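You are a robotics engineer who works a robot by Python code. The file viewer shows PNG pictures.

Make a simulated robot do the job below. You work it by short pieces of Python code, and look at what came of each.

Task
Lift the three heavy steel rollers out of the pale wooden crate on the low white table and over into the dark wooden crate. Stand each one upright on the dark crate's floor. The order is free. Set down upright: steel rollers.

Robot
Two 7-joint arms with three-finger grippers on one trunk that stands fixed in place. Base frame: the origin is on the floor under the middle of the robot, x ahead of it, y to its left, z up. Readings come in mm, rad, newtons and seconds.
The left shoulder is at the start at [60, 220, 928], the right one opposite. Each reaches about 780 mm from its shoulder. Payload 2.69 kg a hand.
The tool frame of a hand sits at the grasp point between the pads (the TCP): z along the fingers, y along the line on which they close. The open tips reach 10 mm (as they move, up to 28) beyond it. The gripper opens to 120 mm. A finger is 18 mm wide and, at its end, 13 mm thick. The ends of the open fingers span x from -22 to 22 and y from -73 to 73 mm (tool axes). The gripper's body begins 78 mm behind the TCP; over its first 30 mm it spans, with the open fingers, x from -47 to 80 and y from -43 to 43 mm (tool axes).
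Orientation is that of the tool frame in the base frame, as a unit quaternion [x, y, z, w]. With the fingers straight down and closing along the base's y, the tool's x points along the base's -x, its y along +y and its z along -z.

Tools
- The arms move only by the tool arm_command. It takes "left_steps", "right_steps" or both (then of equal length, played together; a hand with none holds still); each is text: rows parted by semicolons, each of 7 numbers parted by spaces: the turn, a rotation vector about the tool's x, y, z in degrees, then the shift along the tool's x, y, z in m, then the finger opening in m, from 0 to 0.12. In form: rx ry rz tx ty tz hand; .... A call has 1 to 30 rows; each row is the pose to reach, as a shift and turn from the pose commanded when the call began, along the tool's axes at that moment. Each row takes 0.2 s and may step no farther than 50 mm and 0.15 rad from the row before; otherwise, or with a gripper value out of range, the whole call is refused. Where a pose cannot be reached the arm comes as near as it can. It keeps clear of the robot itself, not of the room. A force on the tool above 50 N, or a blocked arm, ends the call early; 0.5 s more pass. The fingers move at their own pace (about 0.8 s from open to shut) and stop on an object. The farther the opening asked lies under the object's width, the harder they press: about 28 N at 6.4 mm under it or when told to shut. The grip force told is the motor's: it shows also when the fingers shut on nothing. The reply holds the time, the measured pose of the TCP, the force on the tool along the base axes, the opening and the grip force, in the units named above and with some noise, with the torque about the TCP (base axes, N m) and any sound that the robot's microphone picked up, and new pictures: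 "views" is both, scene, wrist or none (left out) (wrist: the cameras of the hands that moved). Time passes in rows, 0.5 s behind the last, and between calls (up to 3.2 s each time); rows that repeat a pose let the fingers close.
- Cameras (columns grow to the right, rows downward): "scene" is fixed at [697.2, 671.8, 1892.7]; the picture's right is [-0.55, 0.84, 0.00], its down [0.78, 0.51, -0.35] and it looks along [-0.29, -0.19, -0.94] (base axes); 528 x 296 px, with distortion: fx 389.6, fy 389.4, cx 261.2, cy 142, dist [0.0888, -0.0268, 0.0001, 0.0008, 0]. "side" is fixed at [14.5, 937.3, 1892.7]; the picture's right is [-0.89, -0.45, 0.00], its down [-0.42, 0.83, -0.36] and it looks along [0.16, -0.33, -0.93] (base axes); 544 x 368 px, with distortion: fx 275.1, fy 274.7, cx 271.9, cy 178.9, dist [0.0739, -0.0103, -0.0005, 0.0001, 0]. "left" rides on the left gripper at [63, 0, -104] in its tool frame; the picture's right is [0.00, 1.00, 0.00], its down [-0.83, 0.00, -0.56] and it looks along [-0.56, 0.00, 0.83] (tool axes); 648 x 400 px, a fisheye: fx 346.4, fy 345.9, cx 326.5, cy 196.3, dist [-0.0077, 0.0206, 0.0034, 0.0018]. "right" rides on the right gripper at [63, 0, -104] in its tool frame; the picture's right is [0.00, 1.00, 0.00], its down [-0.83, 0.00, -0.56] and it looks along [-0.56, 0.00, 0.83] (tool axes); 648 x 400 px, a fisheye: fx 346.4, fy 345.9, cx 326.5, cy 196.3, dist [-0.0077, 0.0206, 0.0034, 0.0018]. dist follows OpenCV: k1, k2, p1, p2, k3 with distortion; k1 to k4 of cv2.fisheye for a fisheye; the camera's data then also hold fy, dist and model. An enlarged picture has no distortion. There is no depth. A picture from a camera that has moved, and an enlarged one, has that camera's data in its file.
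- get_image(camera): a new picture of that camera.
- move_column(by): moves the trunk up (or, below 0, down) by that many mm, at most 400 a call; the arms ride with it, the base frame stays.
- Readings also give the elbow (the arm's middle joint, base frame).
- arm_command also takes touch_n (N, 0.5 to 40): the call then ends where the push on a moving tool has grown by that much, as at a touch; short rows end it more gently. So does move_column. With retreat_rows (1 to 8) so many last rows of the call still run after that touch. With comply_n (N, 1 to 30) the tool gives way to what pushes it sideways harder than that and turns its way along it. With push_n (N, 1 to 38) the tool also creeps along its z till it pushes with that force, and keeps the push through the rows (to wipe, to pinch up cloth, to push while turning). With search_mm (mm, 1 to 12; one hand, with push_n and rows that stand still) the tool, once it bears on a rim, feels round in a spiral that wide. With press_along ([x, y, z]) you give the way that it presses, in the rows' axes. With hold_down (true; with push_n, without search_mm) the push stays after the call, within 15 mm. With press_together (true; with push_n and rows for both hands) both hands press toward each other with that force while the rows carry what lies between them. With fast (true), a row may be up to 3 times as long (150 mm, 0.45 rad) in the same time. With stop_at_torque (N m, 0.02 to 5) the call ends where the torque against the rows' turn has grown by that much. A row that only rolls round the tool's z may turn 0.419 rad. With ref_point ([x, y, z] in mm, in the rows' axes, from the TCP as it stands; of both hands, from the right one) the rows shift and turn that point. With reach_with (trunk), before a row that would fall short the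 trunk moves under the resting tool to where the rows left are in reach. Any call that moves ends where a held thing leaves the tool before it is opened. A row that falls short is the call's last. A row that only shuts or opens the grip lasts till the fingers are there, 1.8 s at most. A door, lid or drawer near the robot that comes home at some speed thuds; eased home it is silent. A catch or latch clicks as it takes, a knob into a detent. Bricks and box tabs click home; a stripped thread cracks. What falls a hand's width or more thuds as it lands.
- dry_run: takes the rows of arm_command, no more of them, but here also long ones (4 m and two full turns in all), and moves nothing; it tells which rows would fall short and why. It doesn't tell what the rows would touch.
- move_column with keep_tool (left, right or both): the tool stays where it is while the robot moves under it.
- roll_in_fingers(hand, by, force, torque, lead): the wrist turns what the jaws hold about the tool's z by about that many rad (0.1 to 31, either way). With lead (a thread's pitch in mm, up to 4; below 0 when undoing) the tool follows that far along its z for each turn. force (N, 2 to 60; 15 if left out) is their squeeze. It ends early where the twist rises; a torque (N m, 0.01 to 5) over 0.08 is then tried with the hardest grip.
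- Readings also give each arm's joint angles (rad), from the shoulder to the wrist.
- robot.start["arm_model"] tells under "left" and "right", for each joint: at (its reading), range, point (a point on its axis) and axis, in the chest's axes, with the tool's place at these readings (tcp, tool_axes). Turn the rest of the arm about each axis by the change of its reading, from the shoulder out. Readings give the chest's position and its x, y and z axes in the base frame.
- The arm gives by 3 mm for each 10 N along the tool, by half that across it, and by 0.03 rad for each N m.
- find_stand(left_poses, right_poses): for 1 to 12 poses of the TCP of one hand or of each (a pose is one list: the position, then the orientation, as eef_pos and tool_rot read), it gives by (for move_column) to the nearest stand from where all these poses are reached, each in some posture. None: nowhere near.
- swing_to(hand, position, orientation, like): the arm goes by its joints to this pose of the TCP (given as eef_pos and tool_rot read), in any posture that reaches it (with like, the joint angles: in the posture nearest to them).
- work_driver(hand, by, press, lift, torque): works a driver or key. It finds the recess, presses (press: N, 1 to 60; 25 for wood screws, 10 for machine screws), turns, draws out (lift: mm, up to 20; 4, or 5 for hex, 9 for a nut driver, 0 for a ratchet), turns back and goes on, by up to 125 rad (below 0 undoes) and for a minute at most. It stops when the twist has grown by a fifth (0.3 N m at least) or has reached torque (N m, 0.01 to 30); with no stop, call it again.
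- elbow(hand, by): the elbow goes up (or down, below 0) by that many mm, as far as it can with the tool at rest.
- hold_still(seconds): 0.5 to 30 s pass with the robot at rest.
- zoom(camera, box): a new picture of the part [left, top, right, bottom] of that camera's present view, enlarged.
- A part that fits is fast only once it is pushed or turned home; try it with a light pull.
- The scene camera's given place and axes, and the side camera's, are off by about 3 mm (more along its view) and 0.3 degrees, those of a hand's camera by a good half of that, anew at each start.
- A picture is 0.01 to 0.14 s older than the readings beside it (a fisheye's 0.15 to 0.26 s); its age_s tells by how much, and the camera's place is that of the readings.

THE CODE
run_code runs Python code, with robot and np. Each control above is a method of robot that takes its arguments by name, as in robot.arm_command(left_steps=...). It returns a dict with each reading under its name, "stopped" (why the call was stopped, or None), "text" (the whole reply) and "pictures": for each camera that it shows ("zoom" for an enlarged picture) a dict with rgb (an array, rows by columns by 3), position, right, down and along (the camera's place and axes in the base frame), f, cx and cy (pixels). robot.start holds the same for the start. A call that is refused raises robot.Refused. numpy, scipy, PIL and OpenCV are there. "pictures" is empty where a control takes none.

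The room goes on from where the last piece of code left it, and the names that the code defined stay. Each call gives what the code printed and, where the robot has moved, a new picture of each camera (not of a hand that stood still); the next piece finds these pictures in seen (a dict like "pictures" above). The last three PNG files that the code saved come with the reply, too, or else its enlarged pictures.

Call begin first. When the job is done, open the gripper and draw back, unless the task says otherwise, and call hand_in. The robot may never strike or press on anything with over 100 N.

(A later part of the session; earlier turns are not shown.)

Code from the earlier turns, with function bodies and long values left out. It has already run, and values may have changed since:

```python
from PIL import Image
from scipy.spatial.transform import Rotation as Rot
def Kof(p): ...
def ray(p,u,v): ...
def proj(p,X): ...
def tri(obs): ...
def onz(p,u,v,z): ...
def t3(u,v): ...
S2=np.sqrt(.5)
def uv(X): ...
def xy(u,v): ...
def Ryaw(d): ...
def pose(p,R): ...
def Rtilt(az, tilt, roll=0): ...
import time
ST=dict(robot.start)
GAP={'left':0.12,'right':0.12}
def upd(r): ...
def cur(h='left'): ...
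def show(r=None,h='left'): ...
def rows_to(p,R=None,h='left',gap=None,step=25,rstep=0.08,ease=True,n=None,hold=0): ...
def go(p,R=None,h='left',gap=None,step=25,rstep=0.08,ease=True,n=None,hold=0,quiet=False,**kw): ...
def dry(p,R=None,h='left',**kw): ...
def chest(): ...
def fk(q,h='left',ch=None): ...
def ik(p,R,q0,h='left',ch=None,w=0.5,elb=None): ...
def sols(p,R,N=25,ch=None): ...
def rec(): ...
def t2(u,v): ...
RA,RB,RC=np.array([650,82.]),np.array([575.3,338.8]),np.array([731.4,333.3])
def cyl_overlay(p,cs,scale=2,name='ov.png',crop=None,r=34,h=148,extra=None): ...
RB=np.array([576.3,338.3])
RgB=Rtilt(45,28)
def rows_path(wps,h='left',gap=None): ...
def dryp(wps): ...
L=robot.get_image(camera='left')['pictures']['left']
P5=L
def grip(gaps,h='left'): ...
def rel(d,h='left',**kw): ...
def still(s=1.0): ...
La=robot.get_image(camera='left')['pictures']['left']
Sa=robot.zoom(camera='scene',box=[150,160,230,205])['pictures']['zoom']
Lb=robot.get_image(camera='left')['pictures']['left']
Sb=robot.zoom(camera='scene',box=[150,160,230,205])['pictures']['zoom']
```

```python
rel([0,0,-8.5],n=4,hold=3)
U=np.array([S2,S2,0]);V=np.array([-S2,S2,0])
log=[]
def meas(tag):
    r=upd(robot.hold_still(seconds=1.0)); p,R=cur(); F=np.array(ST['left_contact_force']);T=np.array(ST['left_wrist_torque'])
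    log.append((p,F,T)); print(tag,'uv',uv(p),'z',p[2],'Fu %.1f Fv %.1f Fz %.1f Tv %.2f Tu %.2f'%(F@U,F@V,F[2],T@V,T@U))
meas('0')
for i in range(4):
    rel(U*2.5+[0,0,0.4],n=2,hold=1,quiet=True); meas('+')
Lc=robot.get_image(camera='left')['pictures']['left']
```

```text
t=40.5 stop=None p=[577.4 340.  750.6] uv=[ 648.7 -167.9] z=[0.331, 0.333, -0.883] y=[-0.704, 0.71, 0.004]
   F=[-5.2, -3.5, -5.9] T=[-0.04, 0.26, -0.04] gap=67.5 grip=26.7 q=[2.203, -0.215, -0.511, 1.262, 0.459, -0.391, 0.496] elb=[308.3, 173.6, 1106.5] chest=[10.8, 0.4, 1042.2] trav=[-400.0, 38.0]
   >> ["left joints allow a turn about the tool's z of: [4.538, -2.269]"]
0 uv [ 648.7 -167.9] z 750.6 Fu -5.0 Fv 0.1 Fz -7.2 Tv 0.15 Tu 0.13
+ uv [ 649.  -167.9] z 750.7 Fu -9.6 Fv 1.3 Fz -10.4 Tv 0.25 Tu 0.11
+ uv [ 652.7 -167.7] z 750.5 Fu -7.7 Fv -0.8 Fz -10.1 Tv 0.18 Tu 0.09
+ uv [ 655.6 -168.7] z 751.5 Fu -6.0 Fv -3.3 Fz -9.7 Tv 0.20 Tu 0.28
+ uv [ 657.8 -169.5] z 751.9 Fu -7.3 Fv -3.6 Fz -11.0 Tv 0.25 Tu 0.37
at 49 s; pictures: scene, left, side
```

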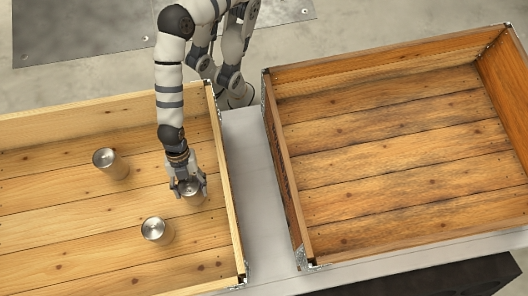

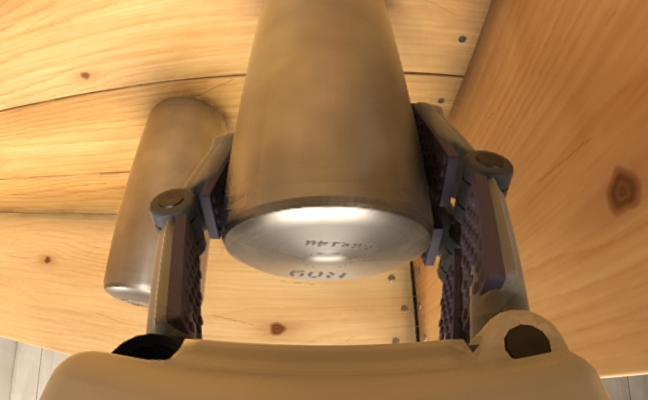

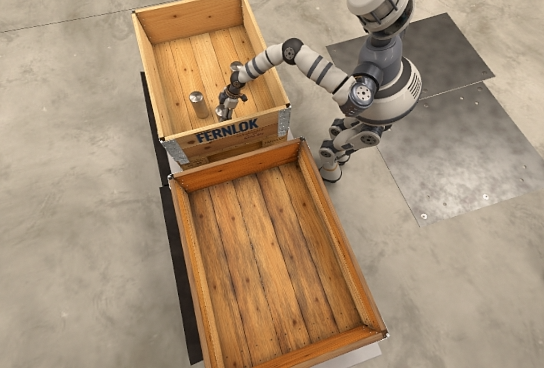

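```python
rel(-U*11.5+[0,0,-4],n=6,hold=1,quiet=True); meas('back')
grip([0.064,0.068,0.072,0.08,0.09,0.108,0.108])
rel([0,0,110],step=20)
res={}
for nm,p in [('dark corner above rim',[*xy(415,180),930]),('dark corner floor',[*xy(415,180),765]),('dark 100 in',[*xy(470,235),765]),('A',[*RA,750]),('B',[*RB,750])]:
    out=[]
    az=np.degrees(np.arctan2(p[1]+220,p[0]-60))
    for tilt in [30,45,60,90]:
        for daz in [0,25]:
            out.append(robot.find_stand(right_poses=[pose(p,Rtilt(az+daz,tilt))])['by'])
    print(nm,out)
```

```text
back uv [ 655.1 -168.2] z 751.3 Fu 11.2 Fv -1.3 Fz -3.6 Tv -0.33 Tu 0.22
t=54.2 stop=None p=[582.3 343.5 752.6] uv=[ 654.6 -168.9] z=[0.35, 0.354, -0.867] y=[-0.701, 0.713, 0.008]
   F=[0.1, 0.5, 0.4] T=[-0.01, 0.03, 0.01] gap=107.5 grip=0.1 q=[2.194, -0.229, -0.529, 1.258, 0.456, -0.37, 0.51] elb=[308.4, 164.8, 1102.7] chest=[11.4, -0.5, 1042.9] trav=[-400.0, 38.0]
   >> ["left joints allow a turn about the tool's z of: [4.538, -2.793]"]
t=56.4 stop=None p=[577.2 341.6 859.1] uv=[ 649.7 -166.6] z=[0.336, 0.334, -0.881] y=[-0.707, 0.707, -0.001]
   F=[0.0, -0.5, -0.1] T=[0.0, -0.01, 0.0] gap=107.5 grip=0.0 q=[2.45, -0.236, -0.522, 1.328, 0.415, -0.567, 0.461] elb=[286.2, 165.6, 1174.0] chest=[11.3, -0.5, 1042.9] trav=[-400.0, 38.0]
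   >> ["left joints allow a turn about the tool's z of: [4.363, -1.047]"]
dark corner above rim [None, None, None, None, None, None, None, None]
dark corner floor [None, None, None, None, None, None, None, None]
dark 100 in [None, None, None, None, None, None, None, None]
A [None, None, -200.0, -200.0, -300.0, -300.0, -200.0, -300.0]
B [None, None, None, None, None, None, -400.0, -400.0]
at 56 s; pictures: scene, left, side
```

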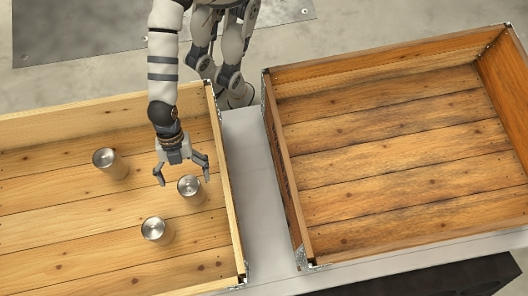

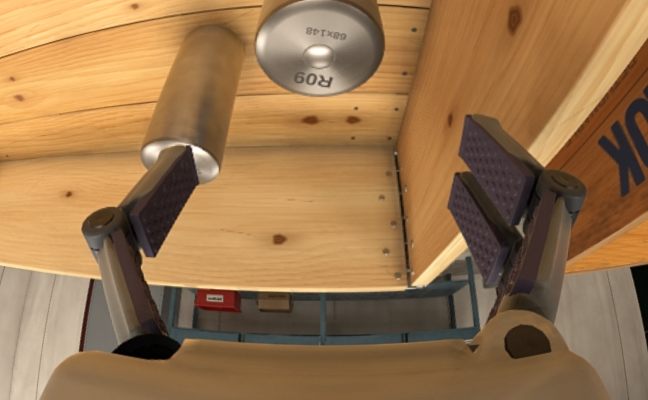

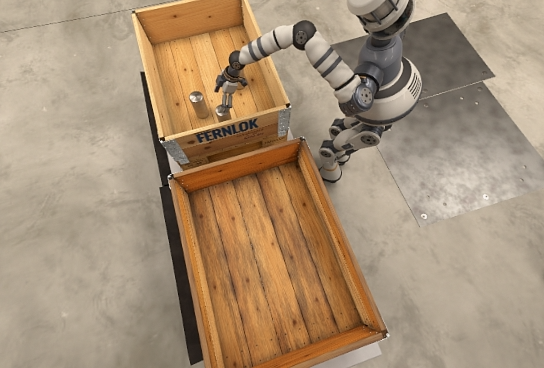

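```python
t=dry([600,300,1000],Rtilt(10,80),step=40,rstep=0.12);print(t)
go([600,300,1000],Rtilt(10,80),step=40,rstep=0.12)
G={};GS={}
for g in [0.12,0.085,0.068,0.03]:
    upd(robot.arm_command(left_steps='; '.join([f'0 0 0 0 0 0 {g}']*4))); GAP['left']=g
    G[g]=robot.get_image(camera='left')['pictures']['left']
    s=robot.get_image(camera='scene')['pictures']['scene']
    u,v=proj(s,cur()[0]-cur()[1].apply([0,0,50]))[0]
    GS[g]=robot.zoom(camera='scene',box=[int(u-80),int(v-45),int(u+80),int(v+45)])['pictures']['zoom']
Image.fromarray(np.vstack([np.hstack([G[0.12]['rgb'],G[0.085]['rgb']]),np.hstack([G[0.068]['rgb'],G[0.03]['rgb']])])).save('g.png')
Image.fromarray(np.vstack([np.hstack([GS[0.12]['rgb'],GS[0.085]['rgb']]),np.hstack([GS[0.068]['rgb'],GS[0.03]['rgb']])])).resize((1584,888),Image.LANCZOS).save('gs.png')
```

```text
every row is in reach
t=59.8 stop=None p=[600.5 300.  999.4] uv=[ 636.7 -212.5] z=[0.969, 0.173, -0.175] y=[-0.175, 0.985, 0.004]
   F=[0.0, 0.4, 0.6] T=[-0.01, 0.03, 0.01] gap=107.5 grip=0.1 q=[2.784, -0.086, -0.211, 1.958, 0.031, 0.843, 0.18] elb=[232.3, 200.3, 1245.3] chest=[11.5, -0.5, 1042.9] trav=[-400.0, 38.0]
   >> ["left joints allow a turn about the tool's z of: [0.873, -5.236]"]
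at 65 s; pictures: scene, left, side, g.png, gs.png
```

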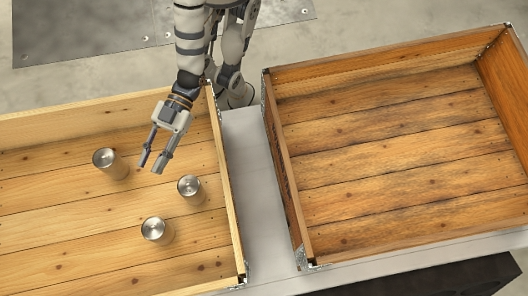

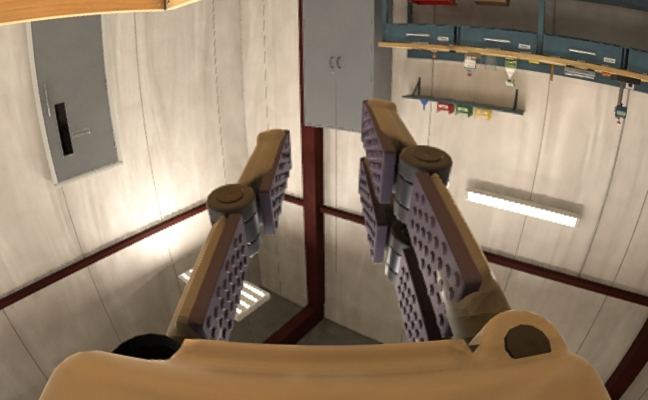

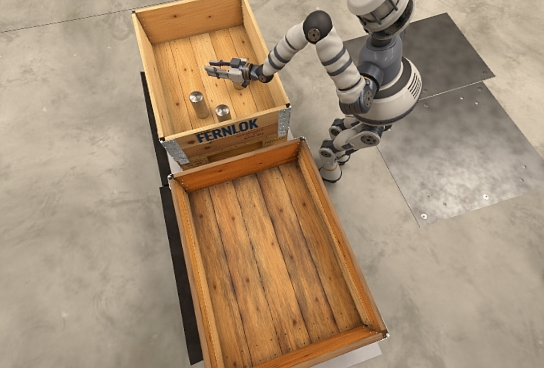

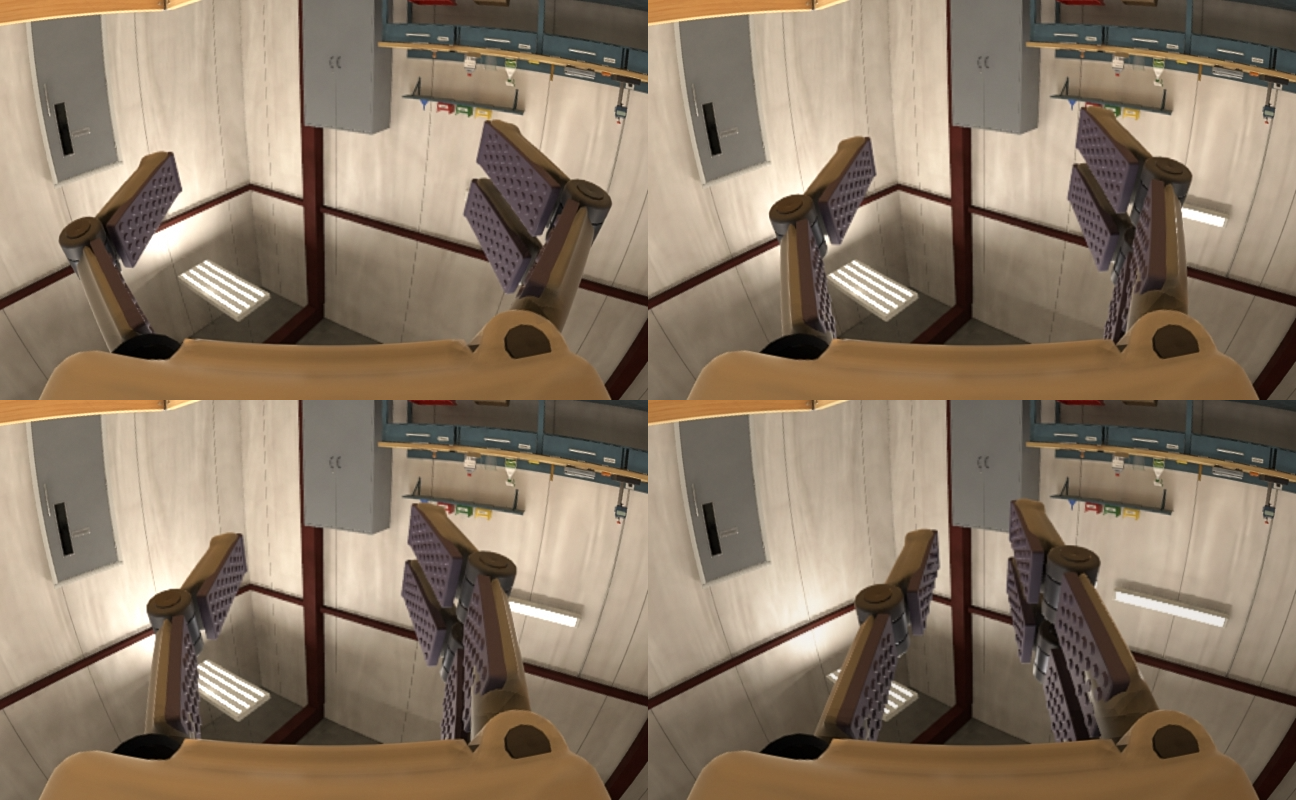

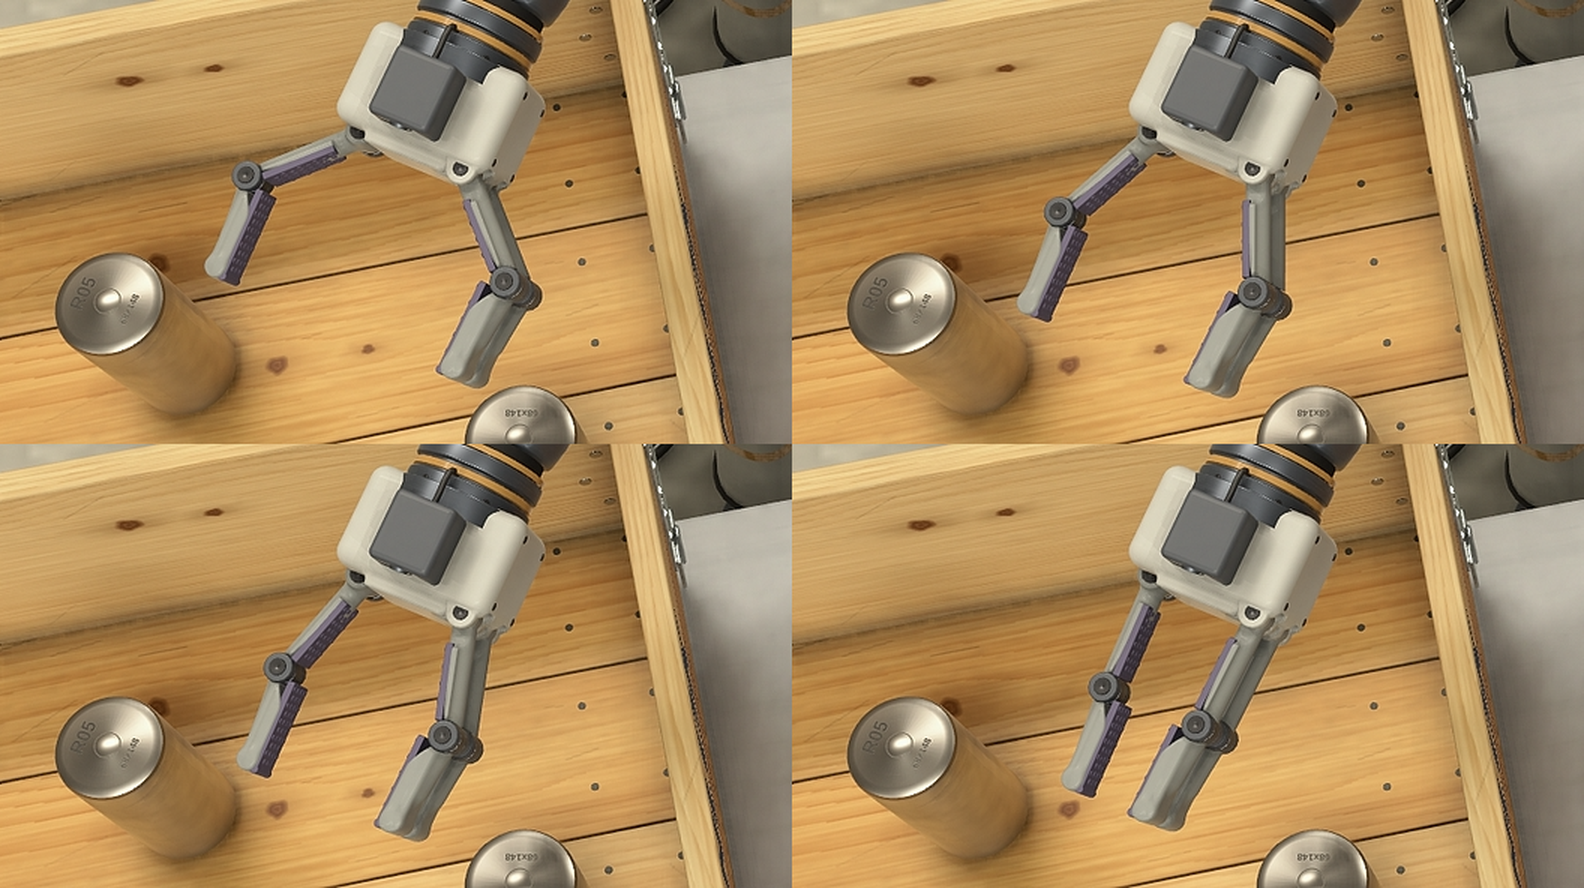

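```python
grip([0.12,0.12,0.12])
def zz(cam,box): return robot.zoom(camera=cam,box=box)['pictures']['zoom']
A1=zz('scene',[180,50,340,140]);A2=zz('scene',[200,206,360,296]);B1=zz('side',[230,90,350,171]);B2=zz('side',[120,120,240,201])
Image.fromarray(np.vstack([A1['rgb'],A2['rgb']])).resize((1056,1184),Image.LANCZOS).save('a.png')
Image.fromarray(np.vstack([B1['rgb'],B2['rgb']])).resize((1088,1472),Image.LANCZOS).save('b.png')
print(A1['rgb'].shape,B1['rgb'].shape)
```

```text
t=67.1 stop=None p=[600.4 300.1 999.5] uv=[ 636.7 -212.3] z=[0.97, 0.17, -0.174] y=[-0.172, 0.985, 0.004]
   F=[0.0, -0.2, 0.3] T=[0.0, -0.03, 0.02] gap=120.1 grip=0.1 q=[2.784, -0.086, -0.211, 1.958, 0.031, 0.843, 0.18] elb=[232.3, 200.3, 1245.3] chest=[11.5, -0.5, 1042.9] trav=[-400.0, 38.0]
   >> ["left joints allow a turn about the tool's z of: [0.873, -5.236]"]
(296, 528, 3) (371, 544, 3)
at 67 s; pictures: scene, left, side, a.png, b.png
```

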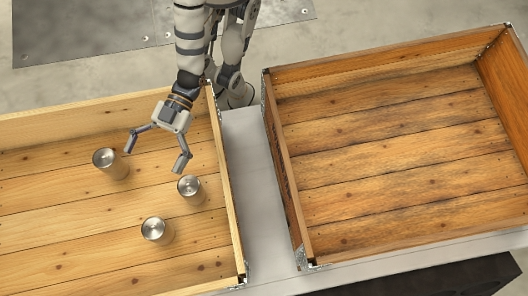

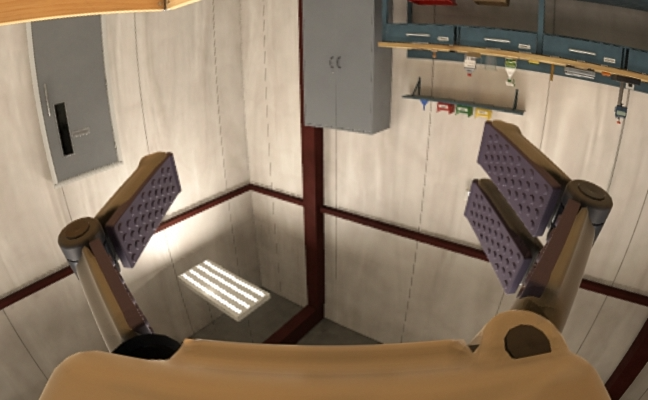

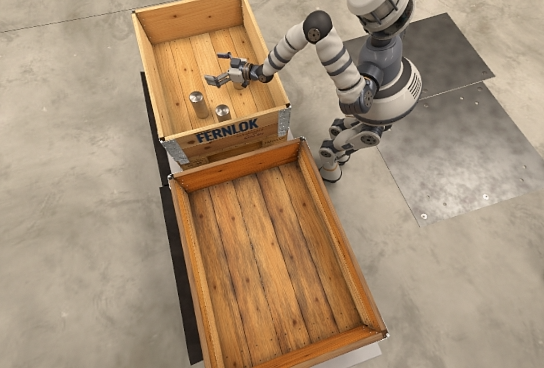

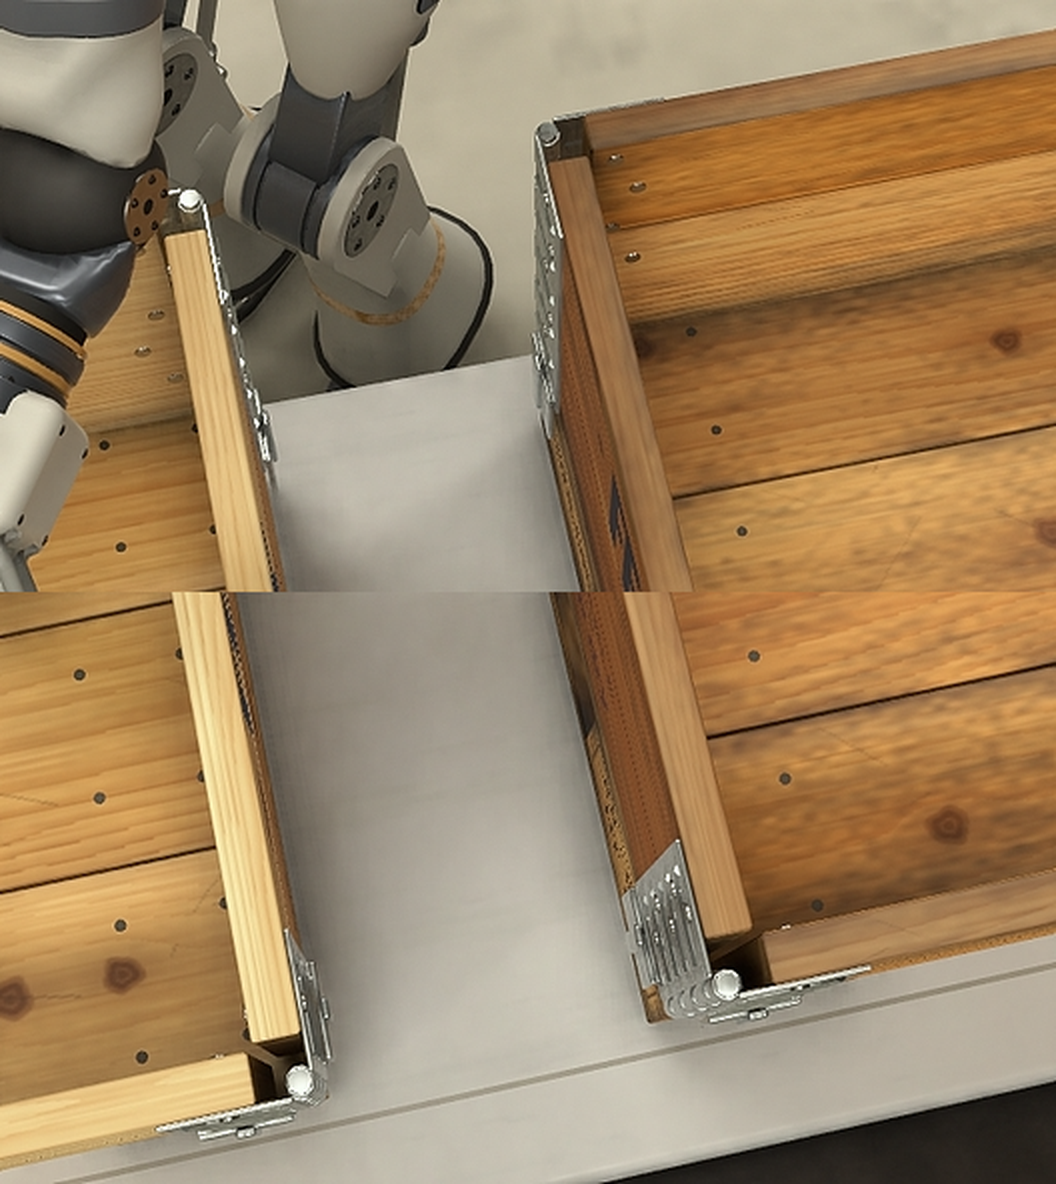

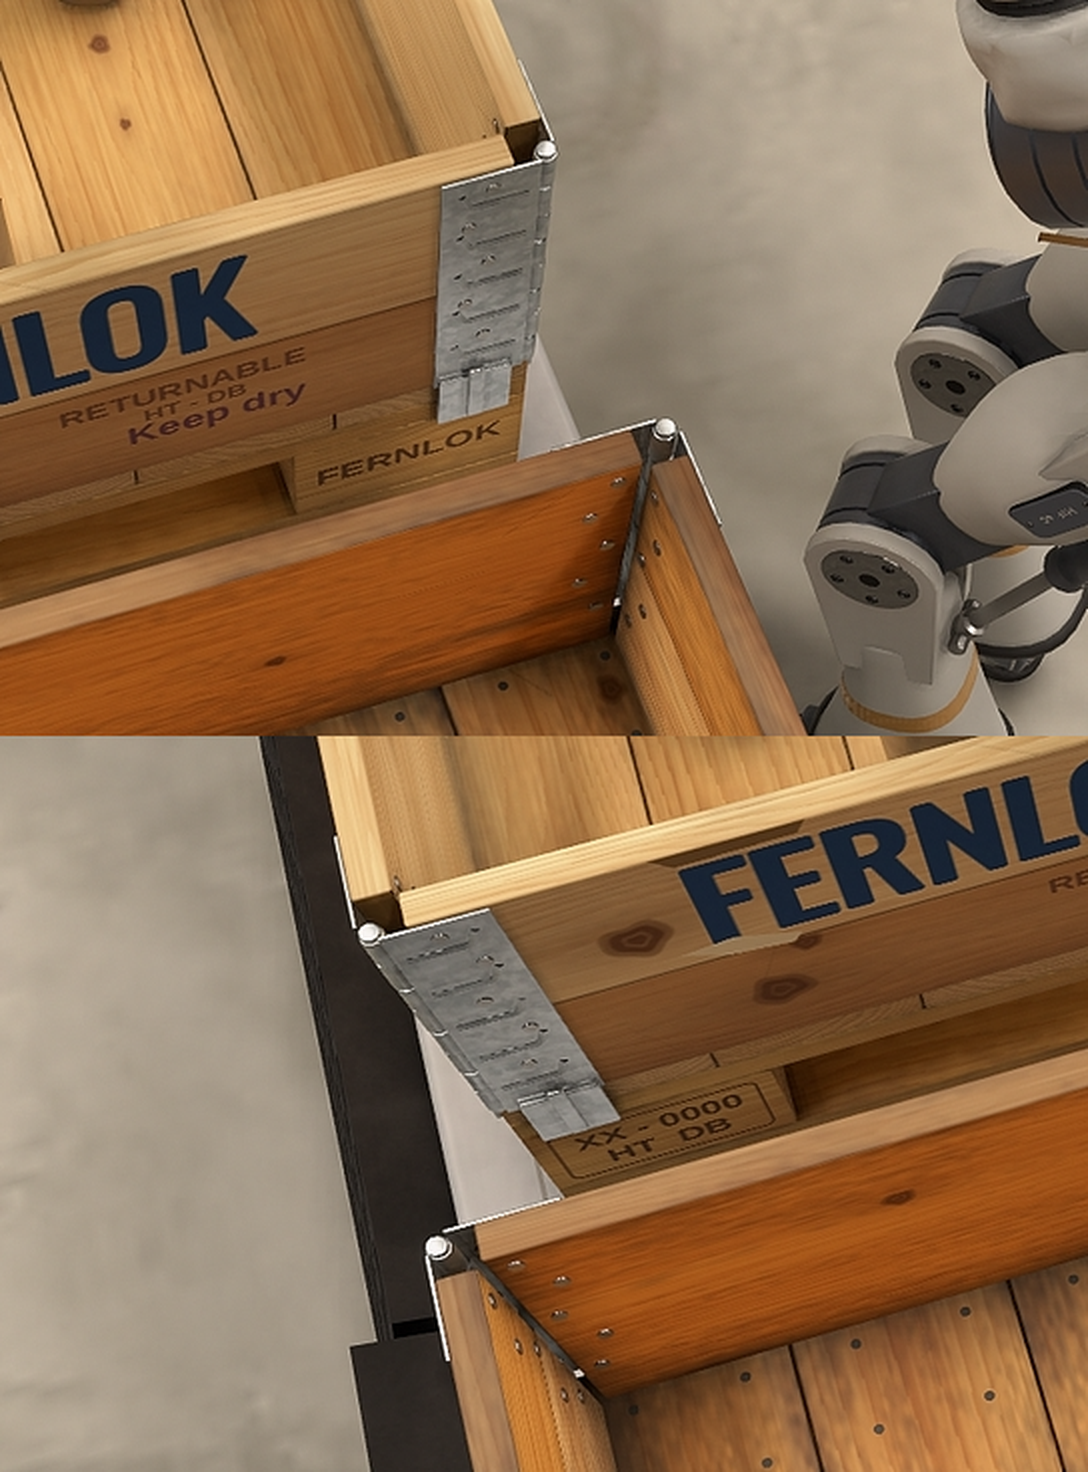

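```python
def sB(u,v): return ((u+.5)/2-.5,(v+.5)*742/1472/1-.5)
def pb(u,v):
    uu=(u+.5)/2-.5; vv=(v+.5)*742/1472-.5
    return (B1,uu,vv) if vv<371 else (B2,uu,vv-371)
def pa(u,v):
    uu,vv=t2(u,v)
    return (A1,uu,vv) if vv<296 else (A2,uu,vv-296)
for nm,a,b in [('pale pin near',(190,200),(545,150)),('pale board inner near',(165,234),(505,137)),('dark pin near',(547,131),(665,428)),('dark board inner near',(590,156),(641,463)),
 ('pale pin far',(300,1082),(371,933)),('pale board inner far',(251,1042),(398,893)),('dark pin far',(727,983),(437,1246)),('dark board inner far',(752,930),(481,1261)),
 ('dark nail',(691,331),(604,655)),('dark nail2',(716,430),(503,686)),('dark nail far',(818,905),(633,1410)),('dark nail far2',(785,779),(745,1377)),('left knee',(372,212),(870,578))]:
    X,e=tri([pa(*a),pb(*b)]); print(nm,X,uv(X),e)
```

```text
pale pin near [288.2 210.7 833.5] [352.8 -54.8] [0.0, 0.0]
pale board inner near [309.5 212.3 834. ] [369.  -68.8] [0.6, 0.6]
dark pin near [166.8 330.5 834.1] [351.6 115.7] [0.7, 0.7]
dark board inner near [168.7 355.5 837.7] [370.6 132.1] [0.5, 0.5]
pale pin far [703.9 627.3 835.2] [941.3 -54.2] [0.5, 0.5]
pale board inner far [702.4 604.  838.9] [923.8 -69.5] [0.1, 0.1]
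dark pin far [582.7 747.  836.6] [940.2 116.2] [0.4, 0.4]
dark board inner far [560.3 744.7 837.9] [922.7 130.4] [0.1, 0.1]
dark nail [159.2 408.2 714. ] [401.2 176. ] [8.2, 8.2]
dark nail2 [198.5 447.3 712.7] [456.7 176. ] [8.6, 8.6]
dark nail far [515.9 763.4 715.8] [904.6 175. ] [9.1, 9.1]
dark nail far2 [476.6 723.9 714.3] [848.8 174.9] [9.2, 9.2]
left knee [ 61.1 125.2 397.5] [131.8  45.3] [0.7, 0.7]
at 67 s; pictures: none, as the robot has not moved
```

```python
FLOOR=638.;RIM=839.
# boxes in (u,v,z): lo,hi
BOX=[]
for v0,v1 in [(-826,-69),(131,888)]:
    BOX+= [((348,v0-20,500),(369,v1+20,RIM)),((923,v0-20,500),(945,v1+20,RIM)),((348,v0-20,500),(945,v0,RIM)),((348,v1,500),(945,v1+20,RIM))]
BLO=np.array([b[0] for b in BOX],float);BHI=np.array([b[1] for b in BOX],float)
Muv=np.array([[S2,S2,0],[-S2,S2,0],[0,0,1]])
def dwall(P):
    Q=(np.atleast_2d(P)@Muv.T)[:,None,:]
    d=np.maximum(BLO-Q,Q-BHI); return (np.linalg.norm(np.maximum(d,0),axis=2)+np.minimum(d.max(2),0)).min(1)
def boxpts(lo,hi,n=3): 
    g=np.meshgrid(*[np.linspace(a,b,n) for a,b in zip(lo,hi)]); return np.stack([x.ravel() for x in g],1)
def handpts(gap=68):
    k=gap/2+19
    return np.vstack([boxpts((-47,-43,-135),(40,43,-78)),boxpts((40,-22,-125),(82,22,-85)),boxpts((-22,gap/2,-35),(22,k,26),2),boxpts((-9,-k,-35),(9,-gap/2,26),2)])
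def seg(a,b,n=10): return a+np.linspace(0,1,n)[:,None]*(b-a)
def clear(q,ch=None,gap=68,others=()):
    t,M,pts=fk(q,'left',ch)
    S,E,W=pts[1],pts[3],pts[5]
    H=t+handpts(gap)@M.T; Wn=seg(W,t-135*M[:,2],5)
    o=dict(upper=dwall(seg(S,E)).min()-52,fore=dwall(seg(E,W,16)).min()-43,neck=dwall(Wn).min()-40,hand=dwall(H).min(),floor=min(H[:,2].min(),Wn[:,2].min()-40)-FLOOR)
    if len(others):
        dd=[]
        for c in others:
            for P,rr in [(H,0),(Wn,40),(seg(E,W,16),43)]:
                a=np.linalg.norm(P[:,:2]-c[:2],axis=1)-34;b=P[:,2]-(FLOOR+148)
                dd.append((np.hypot(np.maximum(a,0),np.maximum(b,0))+np.minimum(np.maximum(a,b),0)).min()-rr)
        o['roll']=min(dd)
    return {k:int(v) for k,v in o.items()}
def chat(by):
    xs=[-50,0,65,100,135]
    x=np.interp(by,xs,[49,43.4,28.2,11.5,-16.5]);z=np.interp(by,xs,[889,939.5,1004.2,1043,1076.6]);a=np.interp(by,xs,[34.5,30.5,23.7,17.3,7.5])
    return np.array([x,0,z]),Rot.from_euler('y',a,degrees=True).as_matrix()
def tipped(c,az,tau,phi,camup=False,hg=74,zc=-6,floor=None):
    """TCP pose when the roller standing at c (xy) is tipped by phi onto the two-finger (+y) side"""
    floor=FLOOR if floor is None else floor
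    R0=Rtilt(az,tau,180 if camup else 0); y=R0.apply([0,1,0])
    p0=np.array([c[0],c[1],floor+hg])-zc*R0.apply([0,0,1])
    piv=np.array([c[0],c[1],floor])+32*y
    Rr=Rot.from_rotvec(np.cross([0,0,1],y)*np.radians(phi))
    return piv+Rr.apply(p0-piv),Rr*R0
def evalspot(c,az,tau,by,camup=False,q0=None,phis=(0,30,62),others=(),verbose=False):
    ch=chat(by); q=np.array([2.2,-0.1,-0.2,1.5,0.0,0.8,0.0 if not camup else -2.9]) if q0 is None else q0; worst=999; out=[]
    for phi in phis:
        p,R=tipped(c,az,tau,phi,camup)
        q,e=ik(p,R,q,ch=ch,w=0.3,elb=1300)
        cl=clear(q,ch,others=others); m=min(v for k,v in cl.items() if k!='floor')
        if e>4: m=-99
        worst=min(worst,m); out.append((phi,q,cl,e))
        if verbose: print('   ',phi,q.round(2).tolist(),cl,round(e,1))
    return worst,out
t0=time.time()
res=[]
for by in [0,65]:
  for tau in [65,78]:
    for az in [-15,5,25,45]:
      for wu,wv in [(490,-200),(530,-200),(490,-250),(530,-250),(570,-220)]:
        w=xy(wu,wv); c=w+214*np.sin(np.radians(tau))*np.array([np.cos(np.radians(az)),np.sin(np.radians(az))])
        m,out=evalspot(c,az,tau,by,phis=(0,62))
        res.append((m,by,tau,az,uv(c).round(0).tolist(),out[-1][1].round(2).tolist(),out[-1][2]))
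res.sort(key=lambda r:-r[0])
for r in res[:14]: print(r)
print('tau78');
for r in [r for r in res if r[2]==78][:6]: print(r)
print(time.time()-t0)
```

```text
(-10, 0, 78, 45, [699.0, -250.0], [2.37, 0.09, -0.02, 1.6, 0.53, 1.27, 0.97], {'upper': 76, 'fore': -10, 'neck': 19, 'hand': 14, 'floor': 3})
(-11, 0, 78, 5, [650.0, -385.0], [2.23, 0.16, -0.02, 1.14, -0.31, 0.94, 1.25], {'upper': 45, 'fore': -11, 'neck': 47, 'hand': 112, 'floor': 3})
(-13, 0, 78, -15, [595.0, -431.0], [2.08, 0.14, 0.0, 0.78, -0.8, 0.86, 1.62], {'upper': 4, 'fore': -13, 'neck': 79, 'hand': 177, 'floor': 3})
(-13, 65, 78, 45, [699.0, -250.0], [2.0, 0.09, -0.0, 1.31, 0.54, 1.23, 0.95], {'upper': 82, 'fore': -13, 'neck': 19, 'hand': 14, 'floor': 3})
(-14, 0, 78, 25, [687.0, -322.0], [2.31, 0.14, -0.03, 1.41, 0.12, 1.1, 1.05], {'upper': 66, 'fore': -14, 'neck': 26, 'hand': 56, 'floor': 3})
(-17, 0, 78, 45, [739.0, -250.0], [2.32, 0.15, -0.03, 1.44, 0.48, 1.16, 0.93], {'upper': 69, 'fore': -17, 'neck': 19, 'hand': 14, 'floor': 3})
(-20, 65, 78, 25, [687.0, -322.0], [1.93, 0.14, 0.01, 1.08, 0.13, 1.04, 1.03], {'upper': 62, 'fore': -20, 'neck': 26, 'hand': 56, 'floor': 3})
(-22, 0, 78, 25, [727.0, -322.0], [2.25, 0.2, -0.03, 1.21, 0.06, 0.97, 1.06], {'upper': 52, 'fore': -22, 'neck': 26, 'hand': 56, 'floor': 3})
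(-24, 65, 78, 45, [739.0, -250.0], [1.95, 0.15, 0.01, 1.12, 0.5, 1.11, 0.89], {'upper': 66, 'fore': -24, 'neck': 19, 'hand': 14, 'floor': 3})
(-25, 0, 65, -15, [587.0, -418.0], [2.08, 0.21, 0.0, 0.67, -1.23, 0.91, 1.96], {'upper': 3, 'fore': -25, 'neck': 59, 'hand': 170, 'floor': 0})
(-26, 65, 78, 5, [650.0, -385.0], [1.8, 0.15, 0.03, 0.71, -0.34, 0.82, 1.3], {'upper': 23, 'fore': -26, 'neck': 47, 'hand': 112, 'floor': 3})
(-27, 0, 65, 5, [639.0, -375.0], [2.29, 0.24, -0.04, 1.18, -0.71, 0.9, 1.49], {'upper': 63, 'fore': -27, 'neck': 16, 'hand': 99, 'floor': 0})
(-27, 0, 78, 5, [690.0, -385.0], [2.12, 0.2, -0.0, 0.87, -0.43, 0.8, 1.37], {'upper': 14, 'fore': -27, 'neck': 47, 'hand': 112, 'floor': 3})
(-29, 0, 78, -15, [595.0, -381.0], [2.19, 0.22, -0.02, 1.05, -0.81, 1.01, 1.52], {'upper': 35, 'fore': -29, 'neck': 29, 'hand': 128, 'floor': 3})
tau78
(-10, 0, 78, 45, [699.0, -250.0], [2.37, 0.09, -0.02, 1.6, 0.53, 1.27, 0.97], {'upper': 76, 'fore': -10, 'neck': 19, 'hand': 14, 'floor': 3})
(-11, 0, 78, 5, [650.0, -385.0], [2.23, 0.16, -0.02, 1.14, -0.31, 0.94, 1.25], {'upper': 45, 'fore': -11, 'neck': 47, 'hand': 112, 'floor': 3})
(-13, 0, 78, -15, [595.0, -431.0], [2.08, 0.14, 0.0, 0.78, -0.8, 0.86, 1.62], {'upper': 4, 'fore': -13, 'neck': 79, 'hand': 177, 'floor': 3})
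(-13, 65, 78, 45, [699.0, -250.0], [2.0, 0.09, -0.0, 1.31, 0.54, 1.23, 0.95], {'upper': 82, 'fore': -13, 'neck': 19, 'hand': 14, 'floor': 3})
(-14, 0, 78, 25, [687.0, -322.0], [2.31, 0.14, -0.03, 1.41, 0.12, 1.1, 1.05], {'upper': 66, 'fore': -14, 'neck': 26, 'hand': 56, 'floor': 3})
(-17, 0, 78, 45, [739.0, -250.0], [2.32, 0.15, -0.03, 1.44, 0.48, 1.16, 0.93], {'upper': 69, 'fore': -17, 'neck': 19, 'hand': 14, 'floor': 3})
25.06233811378479
at 67 s; pictures: none, as the robot has not moved
```

```python
def elbow2(S,W,sw=0):
    d=W-S;D=np.linalg.norm(d)
    if D>548: return None
    n=d/D;a=(292.5**2-270.3**2+D*D)/(2*D);r=np.sqrt(292.5**2-a*a)
    up=np.array([0,0,1.])-n[2]*n;up/=np.linalg.norm(up);left=np.cross(up,n)
    return S+a*n+r*(np.cos(np.radians(sw))*up+np.sin(np.radians(sw))*left)
def shoulder(by): c,R=chat(by); return c+R@np.array([20,220.2,0])
def wclear(W,by,sw=0):
    S=shoulder(by);E=elbow2(S,W,sw)
    if E is None: return -99
    return min(dwall(seg(E,W,24)).min()-42,dwall(seg(S,E,16)).min()-52)
for z in [725,755]:
  for by in [-50,0,50]:
    print('z',z,'by',by,' v=',list(range(-160,-340,-30)))
    for u in range(450,631,30):
        print('  u',u,[int(wclear(np.array([*xy(u,v),z]),by)) for v in range(-160,-340,-30)])
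print('dark')
for by in [0,50,100]:
    print('z 725 by',by,' v=',list(range(220,480,40)))
    for u in range(460,661,40):
        print('  u',u,[int(wclear(np.array([*xy(u,v),725]),by,-15)) for v in range(220,480,40)])
```

```text
z 725 by -50  v= [-160, -190, -220, -250, -280, -310]
  u 450 [9, 4, -1, -7, -15, -24]
  u 480 [11, 22, 15, 8, -1, -15]
  u 510 [5, 21, 29, 19, 5, -20]
  u 540 [-1, 13, 21, 6, -13, -99]
  u 570 [-8, 3, 7, -11, -99, -99]
  u 600 [-18, -9, -14, -99, -99, -99]
  u 630 [-31, -30, -99, -99, -99, -99]
z 725 by 0  v= [-160, -190, -220, -250, -280, -310]
  u 450 [12, 6, 0, -6, -15, -27]
  u 480 [14, 25, 17, 8, -3, -23]
  u 510 [7, 23, 30, 18, 0, -99]
  u 540 [0, 14, 22, 11, -99, -99]
  u 570 [-8, 2, 4, -99, -99, -99]
  u 600 [-19, -15, -99, -99, -99, -99]
  u 630 [-99, -99, -99, -99, -99, -99]
z 725 by 50  v= [-160, -190, -220, -250, -280, -310]
  u 450 [10, 3, -3, -12, -25, -99]
  u 480 [10, 20, 11, -1, -99, -99]
  u 510 [3, 17, 19, -99, -99, -99]
  u 540 [-5, 4, -99, -99, -99, -99]
  u 570 [-17, -99, -99, -99, -99, -99]
  u 600 [-99, -99, -99, -99, -99, -99]
  u 630 [-99, -99, -99, -99, -99, -99]
z 755 by -50  v= [-160, -190, -220, -250, -280, -310]
  u 450 [13, 9, 5, 0, -5, -12]
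  u 480 [16, 29, 24, 18, 10, 0]
  u 510 [12, 30, 40, 31, 20, 3]
  u 540 [7, 23, 35, 25, 7, -99]
  u 570 [1, 16, 24, 9, -99, -99]
  u 600 [-5, 5, 8, -99, -99, -99]
  u 630 [-16, -10, -99, -99, -99, -99]
z 755 by 0  v= [-160, -190, -220, -250, -280, -310]
  u 450 [17, 12, 8, 3, -3, -12]
  u 480 [20, 33, 27, 20, 11, -2]
  u 510 [15, 33, 43, 33, 19, -99]
  u 540 [10, 26, 38, 38, -99, -99]
  u 570 [3, 17, 24, 11, -99, -99]
  u 600 [-4, 4, -99, -99, -99, -99]
  u 630 [-18, -99, -99, -99, -99, -99]
z 755 by 50  v= [-160, -190, -220, -250, -280, -310]
  u 450 [17, 12, 6, 0, -8, -99]
  u 480 [19, 31, 24, 15, 1, -99]
  u 510 [14, 30, 37, 23, -99, -99]
  u 540 [7, 21, 28, -99, -99, -99]
  u 570 [0, 8, -99, -99, -99, -99]
  u 600 [-14, -99, -99, -99, -99, -99]
  u 630 [-99, -99, -99, -99, -99, -99]
dark
z 725 by 0  v= [220, 260, 300, 340, 380, 420, 460]
  u 460 [22, 49, 48, 42, 35, 27, 18]
  u 500 [17, 52, 65, 63, 58, 48, 35]
  u 540 [14, 47, 59, 56, 50, 41, 22]
  u 580 [10, 42, 52, 46, 37, 21, -99]
  u 620 [7, 36, 39, 30, 15, -99, -99]
  u 660 [3, 27, 17, -99, -99, -99, -99]
z 725 by 50  v= [220, 260, 300, 340, 380, 420, 460]
  u 460 [24, 49, 48, 42, 34, 25, 14]
  u 500 [20, 56, 71, 65, 56, 45, 28]
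  u 540 [17, 50, 81, 77, 67, 50, -99]
  u 580 [14, 46, 72, 62, 46, -99, -99]
  u 620 [11, 40, 52, 35, -99, -99, -99]
  u 660 [7, -99, -99, -99, -99, -99, -99]
z 725 by 100  v= [220, 260, 300, 340, 380, 420, 460]
  u 460 [25, 47, 42, 35, 27, 17, 2]
  u 500 [22, 57, 63, 56, 45, 30, -99]
  u 540 [20, 53, 76, 66, 49, -99, -99]
  u 580 [18, 49, 69, -99, -99, -99, -99]
  u 620 [-99, -99, -99, -99, -99, -99, -99]
  u 660 [-99, -99, -99, -99, -99, -99, -99]
at 67 s; pictures: none, as the robot has not moved
```

```python
RPIV=32.
def tip_pose(c,az,tau,phi,kyaw,hg=78,zc=-5,floor=None):
    floor=FLOOR if floor is None else floor
    R0=Rtilt(az,tau); y=R0.apply([0,1,0]); f=np.array([np.cos(np.radians(az)),np.sin(np.radians(az)),0])
    p0=np.array([c[0],c[1],floor+hg])-zc*f
    piv=np.array([c[0],c[1],floor])+RPIV*y
    Rr=Rot.from_euler('z',kyaw*np.sin(np.radians(phi))/np.sin(np.radians(62)),degrees=True)*Rot.from_rotvec(np.cross([0,0,1],y)*np.radians(phi))
    return piv+Rr.apply(p0-piv),Rr*R0
RB=np.array(xy(653,-170))
def evalpath(c,az,tau,kyaw,by,others=(),verbose=False,q0=None):
    ch=chat(by); q=np.array([2.2,0,0,1.5,0.0,0.8,0.0]) if q0 is None else q0; worst=999
    for phi in (0,20,40,62):
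        p,R=tip_pose(c,az,tau,phi,kyaw)
        q,e=ik(p,R,q,ch=ch,w=0.3,elb=1300)
        cl=clear(q,ch,others=others); m=min(v for k,v in cl.items() if k!='floor')
        if e>4: m=-99
        worst=min(worst,m)
        if verbose: W=fk(q,'left',ch)[2][5]; print('   ',phi,q.round(2).tolist(),cl,'wrist',uv(W),W[2].round(),round(e,1))
    return worst
def quick(c,az,tau,kyaw,by,sw=0):
    return min(wclear(p-220*R.apply([0,0,1]),by,sw) for p,R in [tip_pose(c,az,tau,phi,kyaw) for phi in (0,20,40,62)])
for nm,c,azs,oth in [('A',RA,range(-65,-15,5),[RB,RC]),('C',RC,range(10,55,5),[]),('S',xy(620,-410),range(-35,10,5),[RC]),('S2',xy(540,-430),range(-60,-15,5),[RC])]:
    best=sorted([(quick(c,az,70,k,by),az,k,by) for az in azs for k in range(10,55,5) for by in (0,30)],reverse=True)
    print(nm,[(int(b[0]),*b[1:]) for b in best[:6]])
    b=[b for b in best if b[3]==30][0]; print(b); evalpath(c,b[1],70,b[2],b[3],oth,True)
```

```text
A [(27, -35, 40, 0), (26, -40, 45, 0), (26, -45, 50, 0), (26, -35, 40, 30), (25, -40, 45, 30), (25, -30, 35, 0)]
(np.float64(26.295051037131174), -35, 40, 30)
    0 [2.35, -0.05, 0.02, 1.41, -0.72, 0.85, 0.32] {'upper': 112, 'fore': 43, 'neck': 73, 'hand': 82, 'floor': 30, 'roll': 96} wrist [ 482.5 -202.5] 791.0 0.1
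    20 [2.35, -0.05, 0.02, 1.41, -0.54, 0.83, 0.61] {'upper': 113, 'fore': 43, 'neck': 73, 'hand': 84, 'floor': 31, 'roll': 97} wrist [ 482.3 -204. ] 793.0 0.1
    40 [2.32, -0.04, 0.01, 1.43, -0.36, 0.92, 0.87] {'upper': 107, 'fore': 37, 'neck': 70, 'hand': 81, 'floor': 23, 'roll': 72} wrist [ 479.  -192.5] 776.0 0.1
    62 [2.23, -0.02, 0.01, 1.43, -0.22, 1.1, 1.18] {'upper': 88, 'fore': 25, 'neck': 62, 'hand': 80, 'floor': 4, 'roll': 61} wrist [ 471.7 -173.9] 738.0 0.2
C [(38, 40, 30, 0), (37, 35, 35, 0), (36, 30, 40, 0), (35, 25, 45, 0), (34, 20, 50, 0), (32, 45, 25, 0)]
(np.float64(31.405595349703162), 35, 35, 30)
    0 [2.11, -0.0, 0.0, 0.79, 1.13, 0.65, -0.8] {'upper': 59, 'fore': 50, 'neck': 137, 'hand': 124, 'floor': 30} wrist [ 553.7 -246.2] 792.0 0.3
    20 [2.13, 0.01, -0.0, 0.84, 1.19, 0.74, -0.43] {'upper': 65, 'fore': 51, 'neck': 131, 'hand': 119, 'floor': 31} wrist [ 555.2 -240. ] 793.0 0.3
    40 [2.13, -0.0, -0.0, 0.91, 1.16, 0.88, 0.03] {'upper': 65, 'fore': 45, 'neck': 120, 'hand': 94, 'floor': 23} wrist [ 543.8 -232.4] 776.0 0.2
    62 [2.06, -0.02, -0.0, 0.93, 1.13, 1.06, 0.52] {'upper': 47, 'fore': 30, 'neck': 106, 'hand': 79, 'floor': 4} wrist [ 524.3 -226.1] 738.0 0.3
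S [(34, -10, 35, 0), (34, -15, 40, 0), (33, -20, 45, 0), (33, -5, 30, 0), (33, -25, 50, 0), (33, -30, 50, 0)]
(np.float64(31.623612648138433), -5, 30, 30)
    0 [2.24, -0.11, 0.02, 1.12, 0.05, 0.57, -0.03] {'upper': 92, 'fore': 37, 'neck': 81, 'hand': 130, 'floor': 30, 'roll': 97} wrist [ 490.  -255.1] 791.0 0.2
    20 [2.25, -0.08, 0.02, 1.13, 0.13, 0.6, 0.29] {'upper': 93, 'fore': 45, 'neck': 90, 'hand': 143, 'floor': 31, 'roll': 67} wrist [ 499.9 -246.3] 793.0 0.2
    40 [2.23, -0.06, 0.01, 1.17, 0.18, 0.73, 0.63] {'upper': 88, 'fore': 43, 'neck': 92, 'hand': 145, 'floor': 23, 'roll': 38} wrist [ 501.2 -228.7] 776.0 0.2
    62 [2.15, -0.04, 0.01, 1.19, 0.2, 0.93, 1.01] {'upper': 71, 'fore': 30, 'neck': 86, 'hand': 139, 'floor': 4, 'roll': 22} wrist [ 495.7 -207.1] 738.0 0.2
S2 [(34, -30, 35, 0), (33, -35, 40, 0), (33, -50, 50, 0), (33, -40, 45, 0), (32, -45, 50, 0), (32, -45, 45, 0)]
(np.float64(32.443704038132665), -30, 35, 30)
    0 [2.29, -0.09, 0.02, 1.24, -0.64, 0.72, 0.35] {'upper': 101, 'fore': 40, 'neck': 78, 'hand': 94, 'floor': 30, 'roll': 164} wrist [ 487.6 -234.7] 791.0 0.1
    20 [2.29, -0.08, 0.02, 1.23, -0.5, 0.7, 0.65] {'upper': 100, 'fore': 45, 'neck': 84, 'hand': 101, 'floor': 31, 'roll': 132} wrist [ 493.9 -233.4] 793.0 0.2
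    40 [2.26, -0.05, 0.01, 1.24, -0.35, 0.79, 0.91] {'upper': 94, 'fore': 42, 'neck': 86, 'hand': 100, 'floor': 23, 'roll': 106} wrist [ 496.  -219.8] 776.0 0.2
    62 [2.17, -0.03, 0.0, 1.24, -0.24, 0.96, 1.21] {'upper': 74, 'fore': 32, 'neck': 84, 'hand': 102, 'floor': 4, 'roll': 100} wrist [ 493.4 -199.5] 738.0 0.2
at 67 s; pictures: none, as the robot has not moved
```

```python
AZ,KY,TAU=-35,40,70
p,R=tip_pose(RA,AZ,TAU,0,KY,hg=82)
print(p)
pa_=p+[0,0,210]
t=dry(pa_,R,step=30,rstep=0.1);print(t)
if t.startswith('every'):
    go(pa_,R,step=30,rstep=0.1)
    r=upd(robot.move_column(by=-70,keep_tool='left')); show(r); rec()
    print(clear(ST['left_joint angles'],gap=120))
```

```text
[654.1  79.1 720. ]
every row is in reach
t=70.1 stop=None p=[654.2  78.2 931.1] uv=[ 517.9 -407.3] z=[0.767, -0.541, -0.344] y=[0.574, 0.819, -0.007]
   F=[0.1, -0.4, 0.4] T=[0.01, 0.01, 0.0] gap=120.1 grip=0.0 q=[2.487, 0.091, 0.188, 1.454, -0.993, 0.541, 0.499] elb=[282.4, 239.7, 1183.6] chest=[11.5, -0.5, 1042.9] trav=[-400.0, 38.0]
   >> ["left joints allow a turn about the tool's z of: [1.92, -6.109]"]
t=71.9 stop=None p=[655.   78.3 930.3] uv=[ 518.5 -407.8] z=[0.77, -0.539, -0.341] y=[0.572, 0.82, -0.005]
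   F=[0.3, 0.2, 0.3] T=[0.0, 0.02, 0.0] gap=120.1 grip=0.1 q=[2.894, 0.148, 0.236, 1.587, -1.089, 0.429, 0.593] elb=[267.1, 254.8, 1157.0] chest=[36.4, 0.9, 970.7] trav=[-330.0, 108.0]
trav [-330.0, 108.0] [ 36.4   0.9 970.7] pitch 27.7 shoulder [ 54.1 221.1 961.4]
{'upper': 144, 'fore': 160, 'neck': 149, 'hand': 107, 'floor': 246}
at 72 s; pictures: scene, right, left, side
```

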